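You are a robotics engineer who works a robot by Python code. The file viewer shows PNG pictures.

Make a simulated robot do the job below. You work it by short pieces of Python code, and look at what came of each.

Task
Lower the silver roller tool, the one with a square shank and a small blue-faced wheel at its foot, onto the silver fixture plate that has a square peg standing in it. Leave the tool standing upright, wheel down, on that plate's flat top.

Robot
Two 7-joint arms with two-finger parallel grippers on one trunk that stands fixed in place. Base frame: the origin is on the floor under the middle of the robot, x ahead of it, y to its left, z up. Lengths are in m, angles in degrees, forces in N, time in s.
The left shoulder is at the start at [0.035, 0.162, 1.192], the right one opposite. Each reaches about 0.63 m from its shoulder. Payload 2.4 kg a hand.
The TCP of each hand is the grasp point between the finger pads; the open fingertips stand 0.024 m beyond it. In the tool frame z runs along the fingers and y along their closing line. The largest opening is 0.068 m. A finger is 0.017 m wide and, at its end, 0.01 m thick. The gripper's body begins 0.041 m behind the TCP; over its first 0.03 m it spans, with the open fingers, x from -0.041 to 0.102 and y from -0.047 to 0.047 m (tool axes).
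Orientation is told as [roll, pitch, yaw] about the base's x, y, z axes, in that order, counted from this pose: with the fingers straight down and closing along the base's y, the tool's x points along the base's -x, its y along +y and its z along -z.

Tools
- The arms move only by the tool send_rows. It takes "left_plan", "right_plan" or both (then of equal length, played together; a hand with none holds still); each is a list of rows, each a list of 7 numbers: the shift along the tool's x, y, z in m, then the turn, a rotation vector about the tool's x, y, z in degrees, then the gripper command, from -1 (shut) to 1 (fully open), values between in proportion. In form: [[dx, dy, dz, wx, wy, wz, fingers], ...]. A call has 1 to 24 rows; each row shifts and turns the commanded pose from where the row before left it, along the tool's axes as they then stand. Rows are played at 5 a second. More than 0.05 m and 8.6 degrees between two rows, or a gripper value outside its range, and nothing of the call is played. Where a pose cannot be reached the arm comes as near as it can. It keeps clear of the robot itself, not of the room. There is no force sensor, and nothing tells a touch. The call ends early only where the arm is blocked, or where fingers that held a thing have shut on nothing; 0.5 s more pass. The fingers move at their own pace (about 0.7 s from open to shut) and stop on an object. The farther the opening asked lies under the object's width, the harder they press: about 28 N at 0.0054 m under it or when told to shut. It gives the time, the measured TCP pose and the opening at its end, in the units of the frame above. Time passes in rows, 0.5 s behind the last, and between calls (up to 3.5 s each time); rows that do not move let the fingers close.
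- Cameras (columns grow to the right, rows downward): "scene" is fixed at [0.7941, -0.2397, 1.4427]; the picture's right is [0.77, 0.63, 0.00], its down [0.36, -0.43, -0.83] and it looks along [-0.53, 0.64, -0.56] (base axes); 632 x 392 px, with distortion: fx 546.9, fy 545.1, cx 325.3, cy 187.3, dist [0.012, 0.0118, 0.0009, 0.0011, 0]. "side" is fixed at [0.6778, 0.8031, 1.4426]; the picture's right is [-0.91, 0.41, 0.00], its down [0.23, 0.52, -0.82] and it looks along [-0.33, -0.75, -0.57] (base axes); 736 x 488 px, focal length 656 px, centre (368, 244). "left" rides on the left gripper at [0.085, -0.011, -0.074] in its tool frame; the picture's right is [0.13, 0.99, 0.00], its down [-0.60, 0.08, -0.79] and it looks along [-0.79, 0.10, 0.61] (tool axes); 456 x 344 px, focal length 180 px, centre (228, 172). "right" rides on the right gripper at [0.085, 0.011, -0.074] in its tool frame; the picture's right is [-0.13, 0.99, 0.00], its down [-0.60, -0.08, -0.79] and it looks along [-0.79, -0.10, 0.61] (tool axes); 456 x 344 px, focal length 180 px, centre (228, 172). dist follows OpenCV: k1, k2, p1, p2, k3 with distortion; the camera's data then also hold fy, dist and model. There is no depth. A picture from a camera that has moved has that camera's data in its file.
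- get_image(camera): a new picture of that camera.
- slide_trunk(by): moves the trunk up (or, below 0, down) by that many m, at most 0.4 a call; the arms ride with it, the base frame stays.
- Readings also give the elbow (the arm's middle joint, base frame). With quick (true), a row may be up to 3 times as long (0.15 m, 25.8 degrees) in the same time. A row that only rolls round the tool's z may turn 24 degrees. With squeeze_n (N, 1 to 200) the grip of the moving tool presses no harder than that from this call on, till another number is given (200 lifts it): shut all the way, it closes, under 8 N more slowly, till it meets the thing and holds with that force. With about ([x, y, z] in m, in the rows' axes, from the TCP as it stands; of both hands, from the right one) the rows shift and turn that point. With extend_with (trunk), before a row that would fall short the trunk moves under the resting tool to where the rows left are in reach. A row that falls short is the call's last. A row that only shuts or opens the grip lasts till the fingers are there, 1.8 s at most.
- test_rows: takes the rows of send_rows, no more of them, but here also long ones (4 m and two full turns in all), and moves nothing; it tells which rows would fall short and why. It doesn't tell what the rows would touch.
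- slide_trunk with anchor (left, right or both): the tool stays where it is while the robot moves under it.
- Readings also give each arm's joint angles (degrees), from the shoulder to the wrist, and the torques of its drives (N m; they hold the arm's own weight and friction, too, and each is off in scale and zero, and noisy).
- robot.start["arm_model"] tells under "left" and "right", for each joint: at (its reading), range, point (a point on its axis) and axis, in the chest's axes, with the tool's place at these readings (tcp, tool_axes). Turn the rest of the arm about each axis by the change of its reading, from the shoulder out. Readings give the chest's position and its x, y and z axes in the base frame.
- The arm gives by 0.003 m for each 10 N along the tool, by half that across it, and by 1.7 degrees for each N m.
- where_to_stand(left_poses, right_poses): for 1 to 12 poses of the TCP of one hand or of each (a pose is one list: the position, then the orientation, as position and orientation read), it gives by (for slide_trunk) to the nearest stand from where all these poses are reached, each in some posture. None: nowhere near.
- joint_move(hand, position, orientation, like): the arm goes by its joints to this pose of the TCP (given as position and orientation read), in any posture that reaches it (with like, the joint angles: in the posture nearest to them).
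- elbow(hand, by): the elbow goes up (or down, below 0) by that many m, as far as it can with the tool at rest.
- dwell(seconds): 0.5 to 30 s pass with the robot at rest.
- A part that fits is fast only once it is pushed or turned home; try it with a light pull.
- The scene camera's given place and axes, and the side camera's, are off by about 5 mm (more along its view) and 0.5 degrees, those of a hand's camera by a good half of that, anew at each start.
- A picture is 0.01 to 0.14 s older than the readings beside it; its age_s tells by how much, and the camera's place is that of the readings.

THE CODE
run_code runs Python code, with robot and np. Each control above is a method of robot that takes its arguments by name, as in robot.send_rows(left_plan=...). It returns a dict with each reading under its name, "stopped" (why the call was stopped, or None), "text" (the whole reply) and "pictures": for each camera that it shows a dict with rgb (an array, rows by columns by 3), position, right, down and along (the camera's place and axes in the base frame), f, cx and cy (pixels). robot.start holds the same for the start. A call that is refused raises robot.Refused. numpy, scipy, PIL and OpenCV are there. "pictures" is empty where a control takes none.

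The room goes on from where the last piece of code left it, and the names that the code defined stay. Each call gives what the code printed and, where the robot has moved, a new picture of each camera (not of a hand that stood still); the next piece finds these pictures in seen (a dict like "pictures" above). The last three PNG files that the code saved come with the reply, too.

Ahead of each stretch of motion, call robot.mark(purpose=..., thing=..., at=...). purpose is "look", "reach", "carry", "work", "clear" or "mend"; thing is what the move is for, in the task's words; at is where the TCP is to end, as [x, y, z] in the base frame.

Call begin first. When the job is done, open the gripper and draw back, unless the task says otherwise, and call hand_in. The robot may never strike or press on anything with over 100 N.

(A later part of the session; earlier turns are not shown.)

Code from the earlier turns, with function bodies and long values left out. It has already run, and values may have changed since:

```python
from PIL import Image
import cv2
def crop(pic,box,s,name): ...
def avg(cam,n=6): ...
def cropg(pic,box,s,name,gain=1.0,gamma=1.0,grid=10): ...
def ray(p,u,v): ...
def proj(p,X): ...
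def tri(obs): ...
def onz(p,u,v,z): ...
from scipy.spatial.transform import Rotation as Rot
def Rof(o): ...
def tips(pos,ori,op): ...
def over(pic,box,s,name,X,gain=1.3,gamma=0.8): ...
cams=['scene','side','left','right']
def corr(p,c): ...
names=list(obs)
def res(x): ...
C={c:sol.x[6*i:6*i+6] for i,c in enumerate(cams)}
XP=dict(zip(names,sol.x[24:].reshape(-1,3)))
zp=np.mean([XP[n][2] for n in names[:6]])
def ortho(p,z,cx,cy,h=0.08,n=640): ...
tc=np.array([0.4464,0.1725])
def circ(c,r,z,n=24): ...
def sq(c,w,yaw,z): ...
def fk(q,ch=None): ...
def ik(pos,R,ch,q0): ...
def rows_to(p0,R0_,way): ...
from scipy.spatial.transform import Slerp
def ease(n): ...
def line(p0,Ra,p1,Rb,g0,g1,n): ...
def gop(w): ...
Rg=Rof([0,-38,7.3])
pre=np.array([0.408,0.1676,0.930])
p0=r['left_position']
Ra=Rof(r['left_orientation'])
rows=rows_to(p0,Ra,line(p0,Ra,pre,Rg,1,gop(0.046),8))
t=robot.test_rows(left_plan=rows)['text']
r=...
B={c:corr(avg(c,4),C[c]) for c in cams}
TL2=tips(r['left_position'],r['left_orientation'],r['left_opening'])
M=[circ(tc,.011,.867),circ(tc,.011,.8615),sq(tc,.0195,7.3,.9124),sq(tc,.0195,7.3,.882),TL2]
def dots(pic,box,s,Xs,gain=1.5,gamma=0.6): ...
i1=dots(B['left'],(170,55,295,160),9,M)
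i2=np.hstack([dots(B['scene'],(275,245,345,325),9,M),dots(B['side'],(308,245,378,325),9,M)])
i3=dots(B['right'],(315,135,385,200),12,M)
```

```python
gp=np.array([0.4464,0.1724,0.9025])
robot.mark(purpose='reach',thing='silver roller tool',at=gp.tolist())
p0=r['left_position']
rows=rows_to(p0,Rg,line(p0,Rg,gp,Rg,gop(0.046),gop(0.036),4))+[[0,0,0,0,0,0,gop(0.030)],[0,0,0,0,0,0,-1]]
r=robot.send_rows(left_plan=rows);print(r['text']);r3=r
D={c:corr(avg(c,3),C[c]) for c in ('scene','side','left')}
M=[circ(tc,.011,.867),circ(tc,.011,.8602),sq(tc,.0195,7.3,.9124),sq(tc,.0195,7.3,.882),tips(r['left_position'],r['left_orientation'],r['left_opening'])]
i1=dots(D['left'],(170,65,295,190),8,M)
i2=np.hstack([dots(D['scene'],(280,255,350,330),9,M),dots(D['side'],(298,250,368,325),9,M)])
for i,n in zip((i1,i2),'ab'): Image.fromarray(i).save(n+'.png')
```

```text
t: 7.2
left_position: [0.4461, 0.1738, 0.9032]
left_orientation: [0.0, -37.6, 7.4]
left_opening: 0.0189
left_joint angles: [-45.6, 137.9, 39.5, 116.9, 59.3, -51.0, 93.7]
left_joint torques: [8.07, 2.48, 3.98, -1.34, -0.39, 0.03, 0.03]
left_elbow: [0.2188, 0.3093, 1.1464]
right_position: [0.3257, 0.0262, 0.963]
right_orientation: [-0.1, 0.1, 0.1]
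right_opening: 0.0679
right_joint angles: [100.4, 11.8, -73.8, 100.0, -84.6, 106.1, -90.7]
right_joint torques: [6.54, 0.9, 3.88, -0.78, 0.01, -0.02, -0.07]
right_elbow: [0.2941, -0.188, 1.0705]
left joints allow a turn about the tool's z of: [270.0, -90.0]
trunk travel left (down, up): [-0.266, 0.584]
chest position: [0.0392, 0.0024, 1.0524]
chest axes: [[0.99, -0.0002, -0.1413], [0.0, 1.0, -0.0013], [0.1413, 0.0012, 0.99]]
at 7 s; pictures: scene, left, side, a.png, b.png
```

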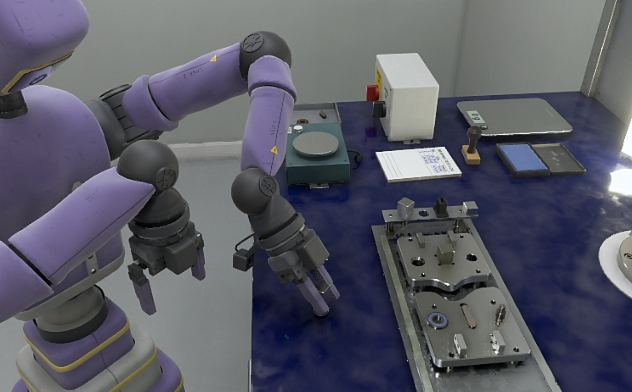

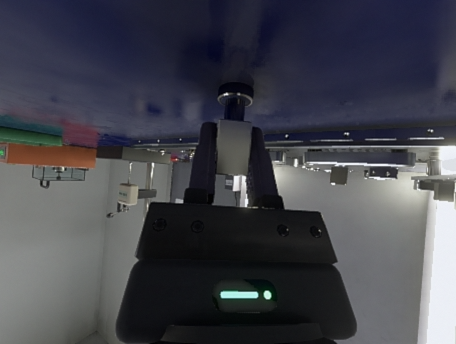

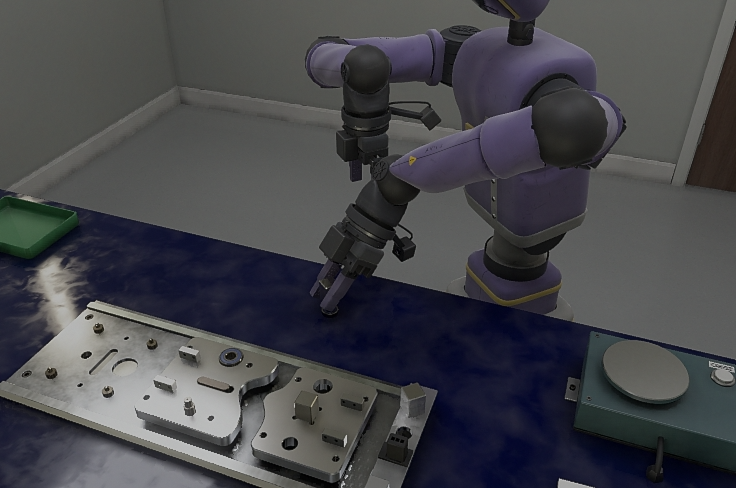

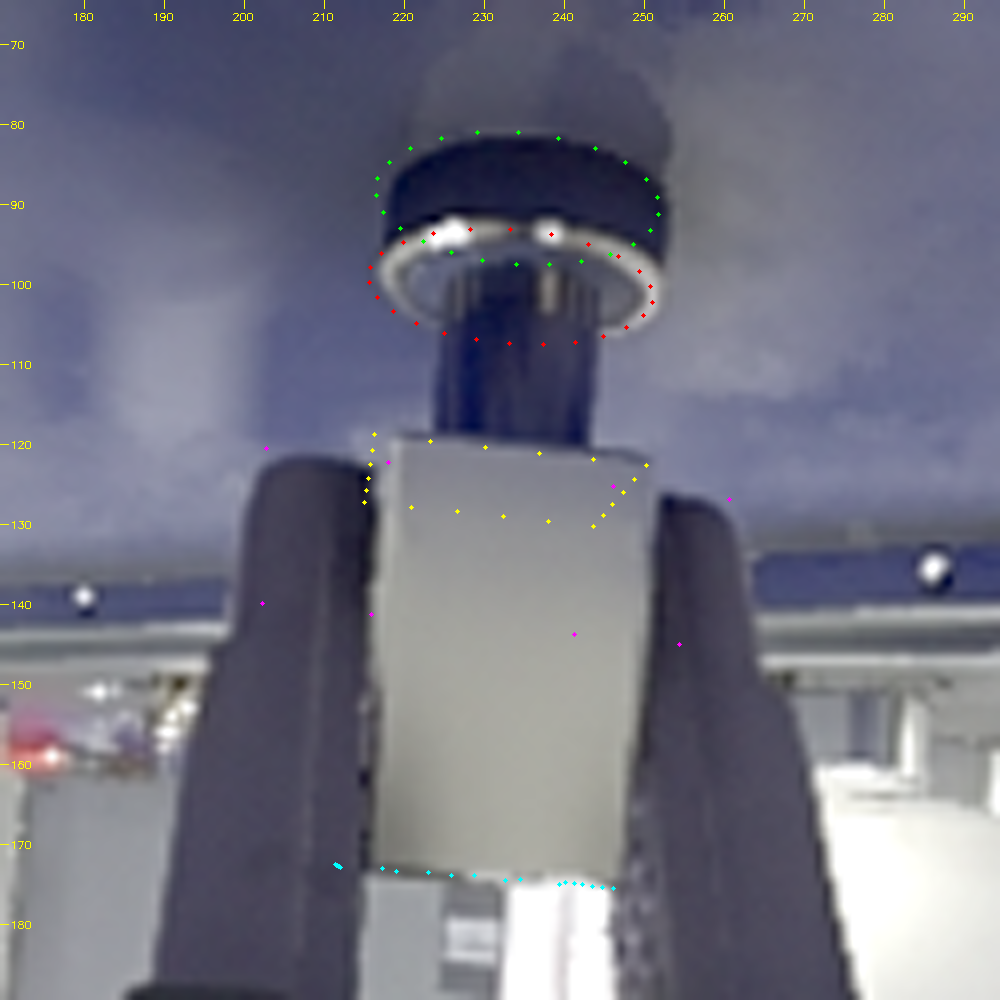

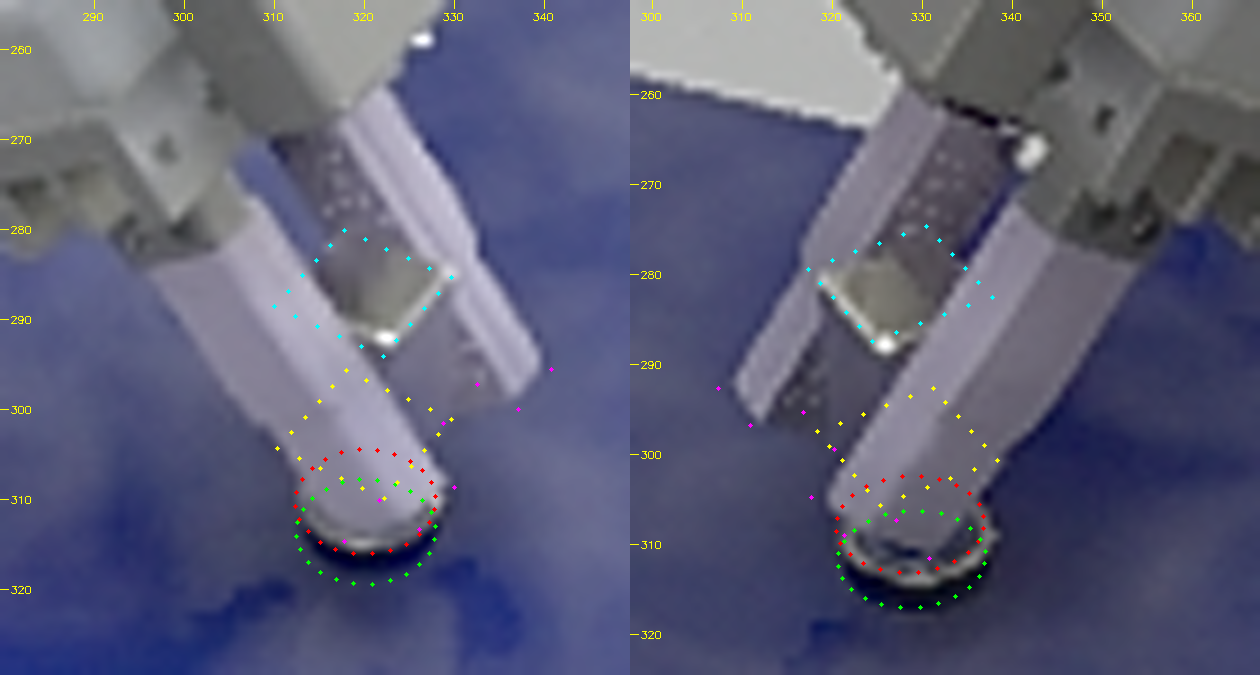

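```python
spot=np.array([0.5600,0.3285]); hov=np.r_[spot,0.949]
robot.mark(purpose='carry',thing='silver roller tool',at=[0.56,0.3285,0.936])
p0=np.array(r['left_position']);Ra=Rof([0,-37.8,7.3]);Rp=Rof([0,-37.8,14])
def bez(P,t): P=np.array(P); return (1-t)**3*P[0]+3*t*(1-t)**2*P[1]+3*t*t*(1-t)*P[2]+t**3*P[3]
PP=[p0,np.r_[p0[:2],0.985],np.r_[spot,0.99],hov]
way=[(bez(PP,t),Rof([0,-37.8,7.3+6.7*(3*t*t-2*t**3)]),-1) for t in ease(13)]
rows=rows_to(p0,Ra,way)
t=robot.test_rows(left_plan=rows_to(p0,Ra,way+[(np.r_[spot,0.933],Rp,-1)]))['text'];print(t)
if 'every row' in t:
    r=robot.send_rows(left_plan=rows);print(r['text']);r4=r
    E={c:corr(avg(c,4),C[c]) for c in cams}
    p=np.array(r['left_position']);dz=p[2]-0.9030
    M=[circ(p,.011,.8605+dz),circ(p,.011,zp),sq(p,.0195,14,.9124+dz),np.array([XP[n] for n in names[:10]]),tips(r['left_position'],r['left_orientation'],r['left_opening'])]
    i1=dots(E['left'],(150,55,350,190),6,M,1.2,0.8)
    i2=np.hstack([dots(E['scene'],(410,215,490,295),8,M,1.2,0.8),dots(E['side'],(245,340,325,420),8,M,1.3,0.8)])
    for i,n in zip((i1,i2),'ab'): Image.fromarray(i).save(n+'.png')
```

```text
every row is in reach
t: 10.9
left_position: [0.56, 0.3284, 0.9491]
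left_orientation: [0.0, -38.0, 14.0]
left_opening: 0.0186
left_joint angles: [-57.9, 137.5, 48.9, 59.5, 98.7, -44.7, 31.2]
left_joint torques: [10.1, 2.61, 3.98, -2.09, -0.15, 0.41, -0.03]
left_elbow: [0.2352, 0.309, 1.1123]
right_position: [0.3256, 0.0262, 0.9631]
right_orientation: [-0.1, 0.1, 0.1]
right_opening: 0.0679
right_joint angles: [100.5, 12.0, -73.8, 100.3, -84.5, 106.1, -90.6]
right_joint torques: [6.63, 0.7, 3.73, -0.63, -0.03, -0.08, -0.09]
right_elbow: [0.2941, -0.188, 1.0705]
left joints allow a turn about the tool's z of: [200.0, -150.0]
trunk travel left (down, up): [-0.266, 0.584]
chest position: [0.0398, 0.001, 1.0533]
chest axes: [[0.9899, -0.0003, -0.142], [0.0, 1.0, -0.0018], [0.142, 0.0018, 0.9899]]
at 11 s; pictures: scene, left, side, a.png, b.png
```

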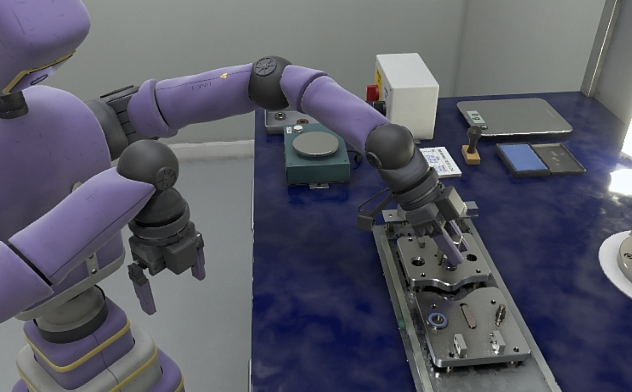

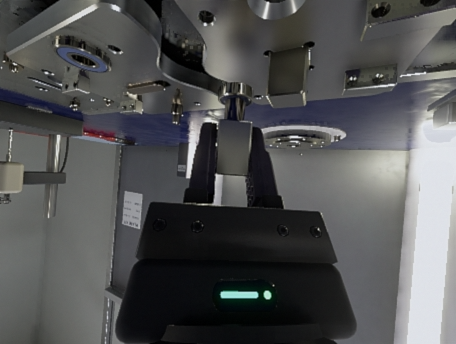

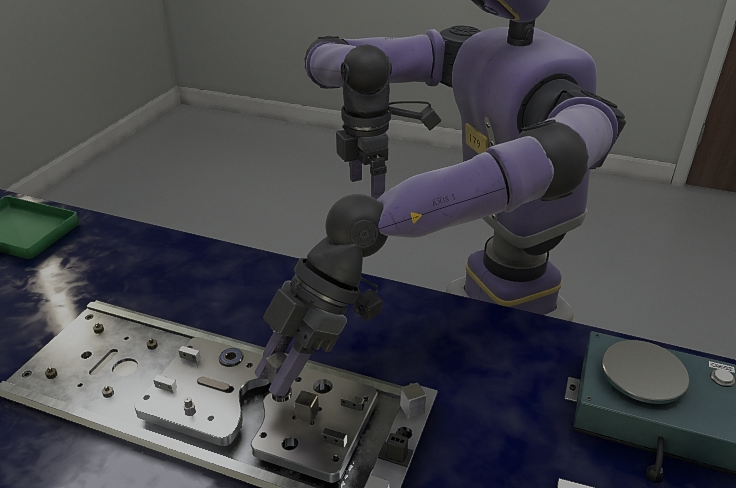

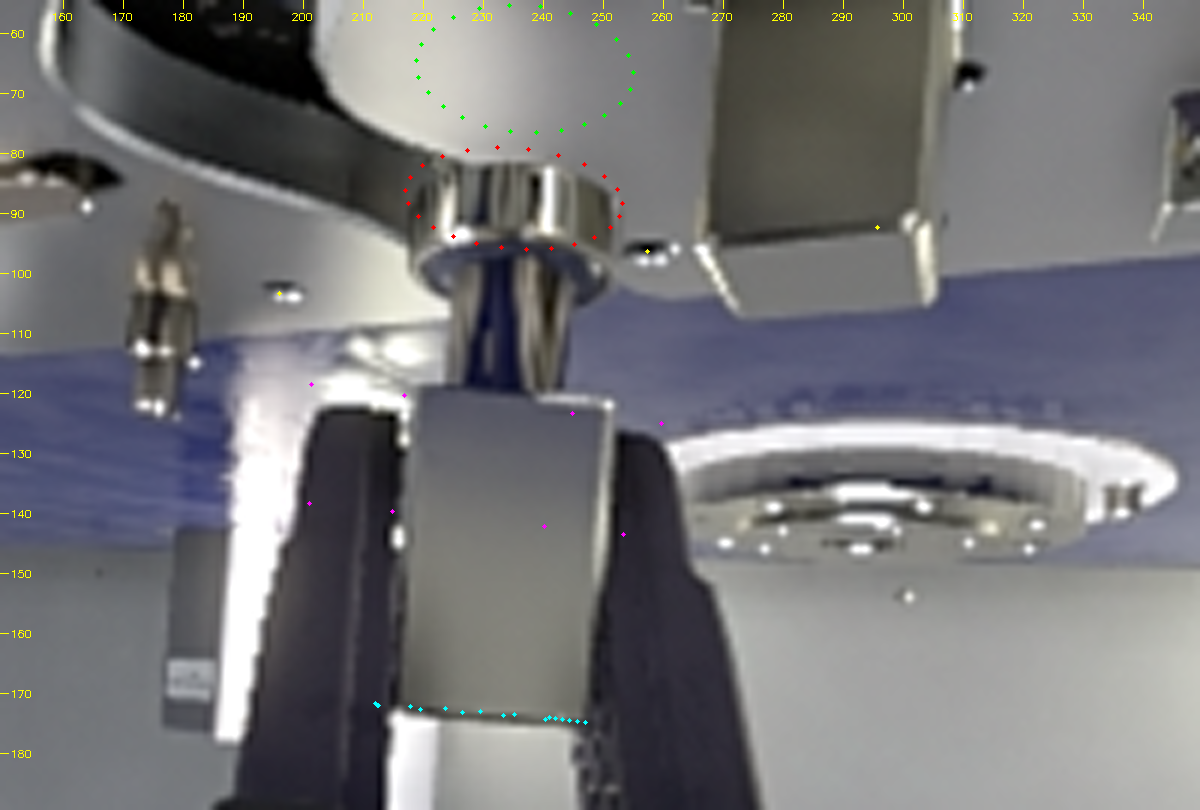

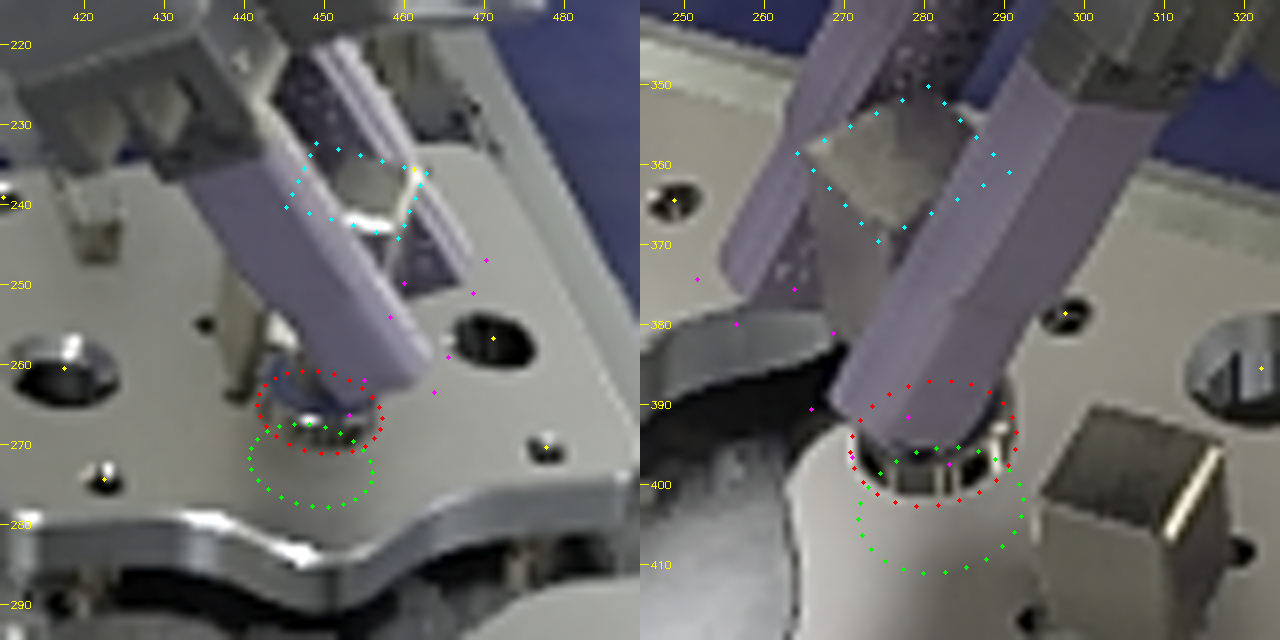

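```python
print(proj(E['left'],[XP['C'],XP['E'],XP['D']]))
for n,uv in (('C',(207,17.5)),('E',(115.5,49.5)),('D',(257.8,96.3))):
    o,d=ray(E['left'],*uv); s=(XP[n][:2]-o[:2])@d[:2]/(d[:2]@d[:2]); print(n,o+s*d,XP[n])
robot.mark(purpose='carry',thing='silver roller tool',at=[0.56,0.3285,0.935])
way=[(np.r_[spot,z],Rof([0,pt,14]),-1) for z,pt in ((0.944,-37.7),(0.9395,-37.6),(0.9368,-37.6),(0.9355,-37.6),(0.9348,-37.6))]
r=robot.send_rows(left_plan=rows_to(hov,Rp,way));print(r['text']);r5=r
F={c:corr(avg(c,4),C[c]) for c in cams}
p=np.array(r['left_position'])
M=[circ(p,.011,zp+.0065),circ(p,.011,zp),sq(p,.0195,14,zp+.052),np.array([XP[n] for n in names[:10]])]
i1=dots(F['left'],(150,35,350,190),6,M,1.2,0.8)
i2=np.hstack([dots(F['scene'],(410,215,490,295),8,M,1.2,0.8),dots(F['side'],(245,345,325,425),8,M,1.3,0.8)])
i3=np.hstack([cropg(X['left'],(205,65,265,185),7,'c.png',1.3,0.7) for X in (D,E,F)])
for i,n in zip((i1,i2,i3),'abc'): Image.fromarray(i).save(n+'.png')
```

```text
[[202.5861  15.896 ]
 [110.8205  49.1599]
 [257.3676  96.4791]]
C [0.5327 0.3033 0.8937] [0.533  0.3015 0.8935]
E [0.5776 0.2602 0.8931] [0.5771 0.2581 0.8939]
D [0.5907 0.3602 0.8933] [0.5908 0.3599 0.8935]
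t: 12.2
left_position: [0.5588, 0.3272, 0.935]
left_orientation: [0.0, -38.0, 13.9]
left_opening: 0.0186
left_joint angles: [-59.2, 137.3, 48.0, 60.7, 97.4, -42.5, 33.1]
left_joint torques: [9.65, 2.02, 3.74, -2.07, -0.12, 0.36, -0.04]
left_elbow: [0.2334, 0.3088, 1.1071]
right_position: [0.3257, 0.0261, 0.963]
right_orientation: [-0.1, 0.1, 0.0]
right_opening: 0.0679
right_joint angles: [100.5, 12.0, -73.8, 100.3, -84.5, 106.1, -90.6]
right_joint torques: [6.46, 0.2, 3.77, -0.96, -0.04, -0.04, -0.07]
right_elbow: [0.2941, -0.188, 1.0705]
left joints allow a turn about the tool's z of: [200.0, -140.0]
trunk travel left (down, up): [-0.266, 0.584]
chest position: [0.0397, 0.0009, 1.0533]
chest axes: [[0.9899, -0.0003, -0.142], [0.0, 1.0, -0.0017], [0.142, 0.0017, 0.9899]]
at 12 s; pictures: scene, left, side, a.png, b.png, c.png
```

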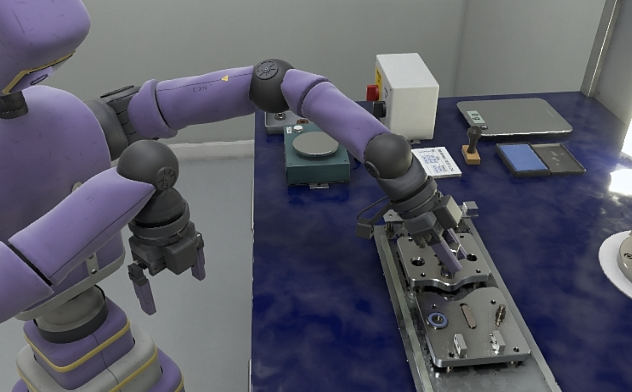

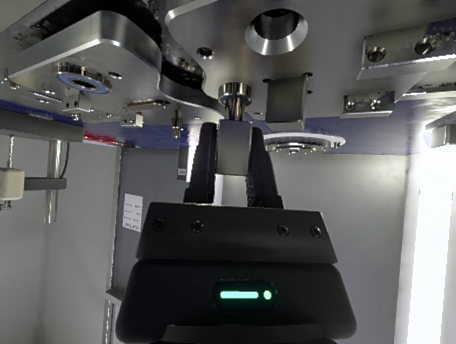

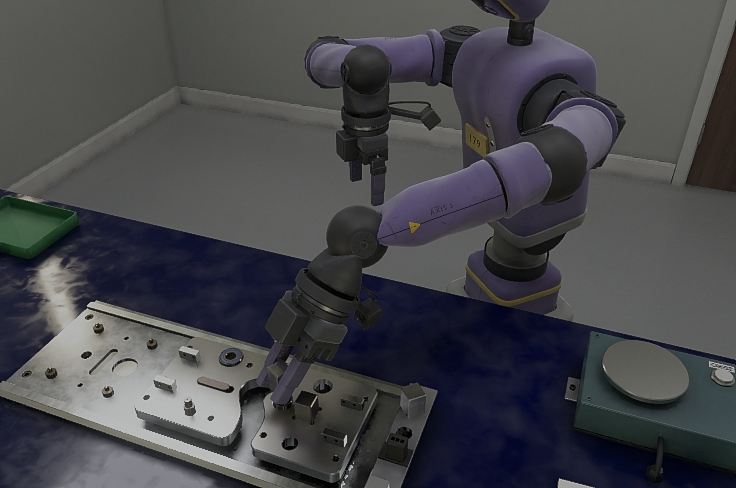

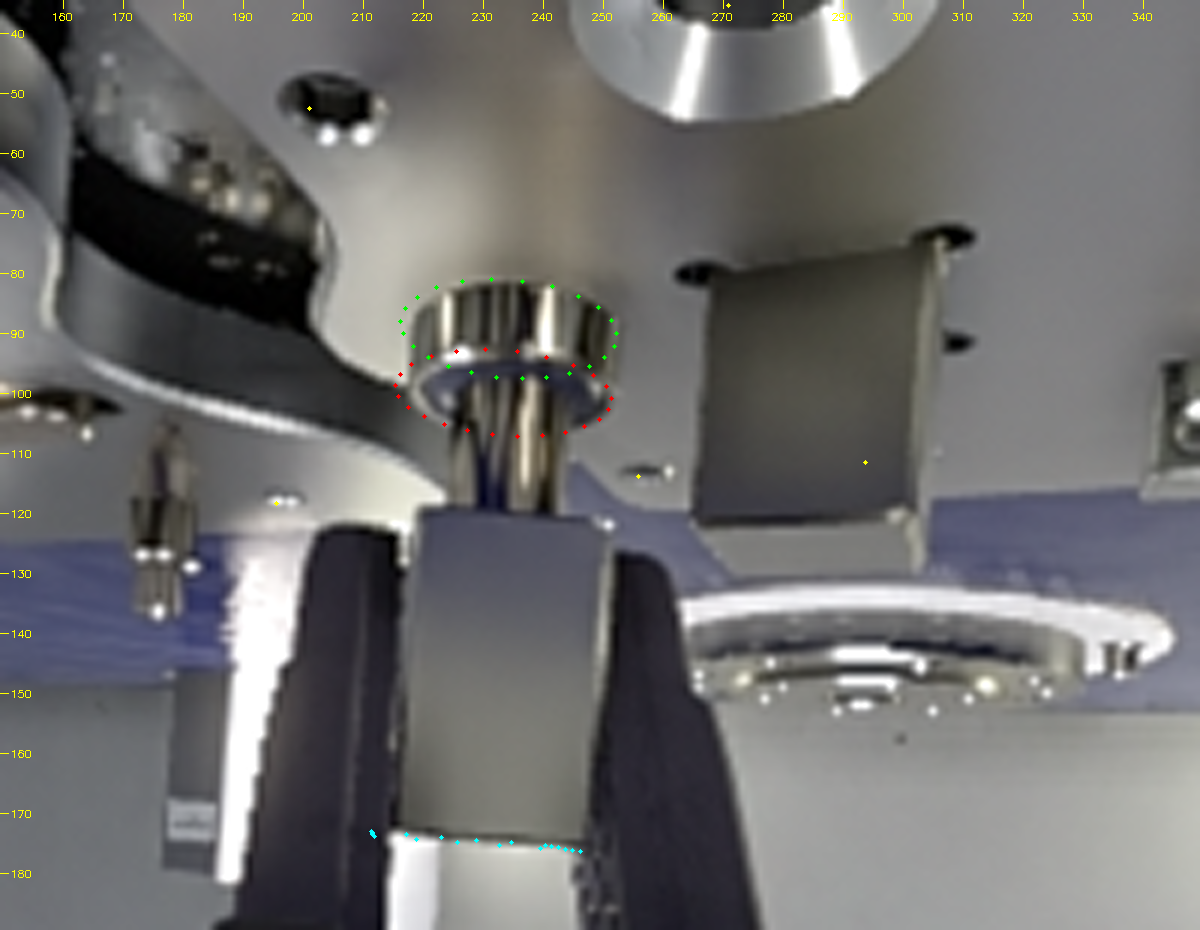

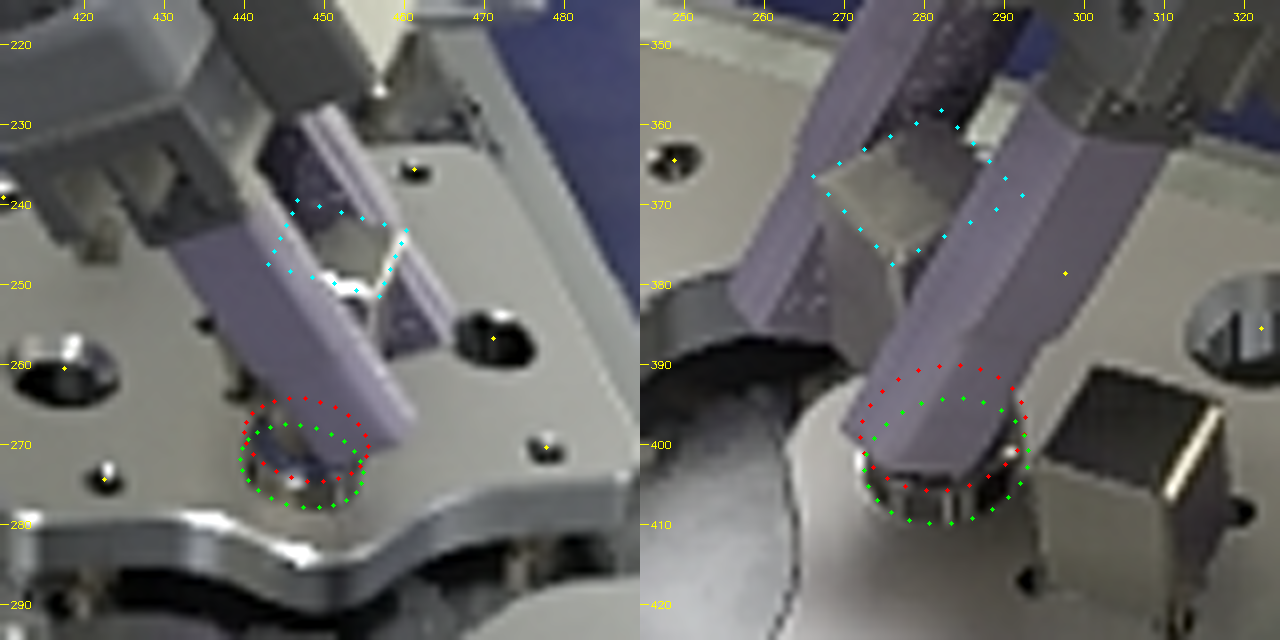

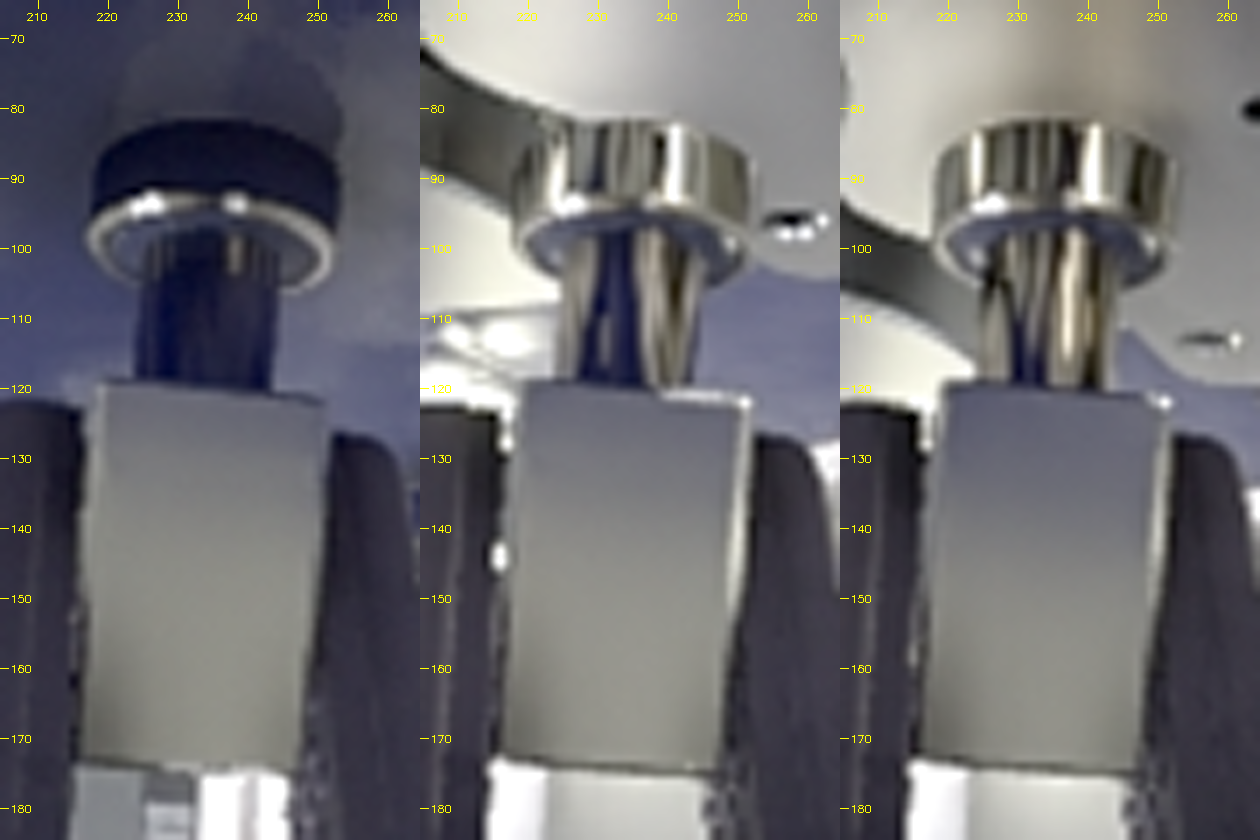

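```python
p0=np.array(r['left_position']);Rc=Rof([0,-37.8,14])
p1=p0+[0,0,-0.0005]; pe=p1-Rc[:,2]*0.12+[0,0,0.015]
robot.mark(purpose='clear',thing='silver roller tool',at=pe.tolist())
way=[(p1,Rc,-1),(p1,Rc,gop(0.042))]
L=line(p1,Rc,pe,Rc,0,0,6)
way+=[(P,R,g) for (P,R,_),g in zip(L,[gop(.042),gop(.042),gop(.05),gop(.06),1,1])]
rows=rows_to(p0,Rc,way); rows[1]=[0,0,0,0,0,0,gop(0.042)]
t=robot.test_rows(left_plan=rows)['text'];print(t)
if 'every row' in t:
    r=robot.send_rows(left_plan=rows);print(r['text'])
    G={c:corr(avg(c,4),C[c]) for c in cams}
    M=[circ(p0,.011,zp+.0065),circ(p0,.011,zp),sq(p0,.0195,14,zp+.052),np.array([XP[n] for n in names[:10]])]
    i2=np.hstack([dots(G['scene'],(410,215,490,295),8,M,1.2,0.8),dots(G['side'],(245,345,325,425),8,M,1.3,0.8)])
    i1=np.hstack([cropg(G['scene'],(370,190,550,370),4,'a.png',1.2,0.8,0),cropg(G['side'],(230,308,450,488),4,'a.png',1.3,0.8,0)])
    for i,n in zip((i1,i2),'ab'): Image.fromarray(i).save(n+'.png')
```

```text
every row is in reach
t: 15.3
left_position: [0.4905, 0.3096, 1.0425]
left_orientation: [0.2, -38.0, 13.9]
left_opening: 0.0677
left_joint angles: [-32.2, 127.7, 44.9, 85.2, 93.4, -60.2, 41.8]
left_joint torques: [7.68, 4.45, 4.34, -1.63, -0.29, 0.42, 0.0]
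left_elbow: [0.1702, 0.3382, 1.1645]
right_position: [0.3257, 0.0262, 0.963]
right_orientation: [-0.1, 0.1, 0.1]
right_opening: 0.0679
right_joint angles: [100.4, 11.9, -73.8, 100.1, -84.6, 106.1, -90.8]
right_joint torques: [6.62, 0.81, 3.56, -0.71, -0.04, -0.04, -0.08]
right_elbow: [0.2941, -0.188, 1.0705]
left joints allow a turn about the tool's z of: [210.0, -130.0]
trunk travel left (down, up): [-0.266, 0.584]
chest position: [0.0403, 0.0026, 1.0516]
chest axes: [[0.9899, -0.0002, -0.1415], [0.0, 1.0, -0.0018], [0.1415, 0.0018, 0.9899]]
at 15 s; pictures: scene, left, side, a.png, b.png
```

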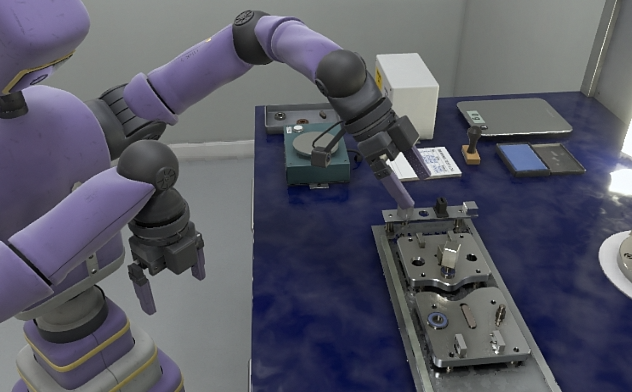

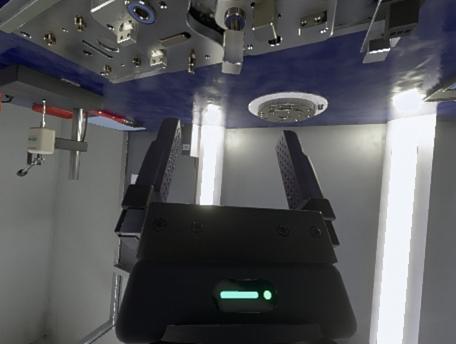

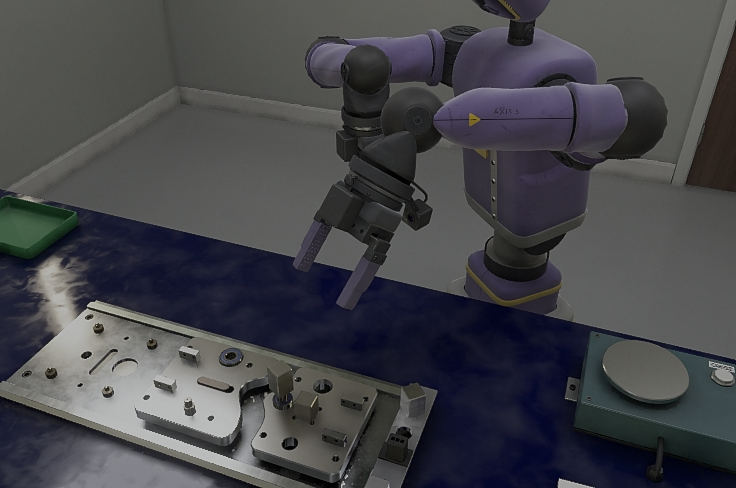

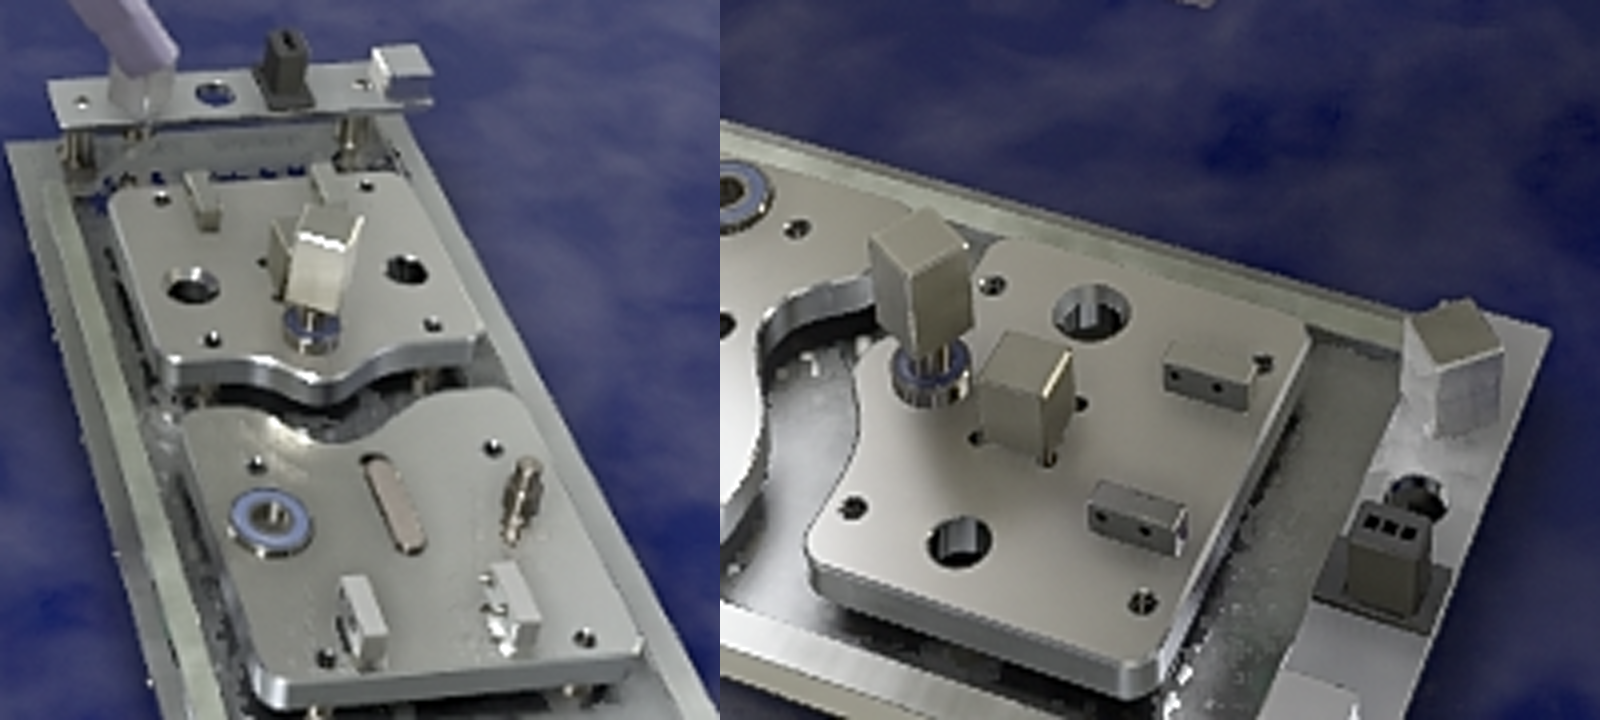

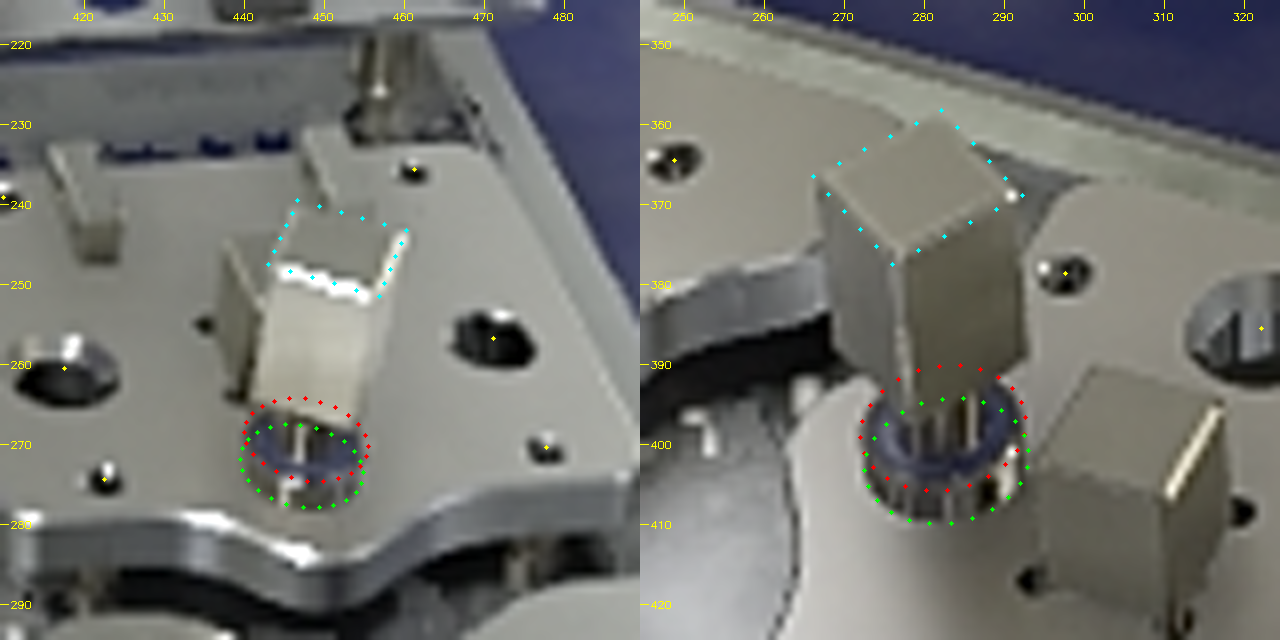

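Request:
hand_in()

```text
Handed in.
```

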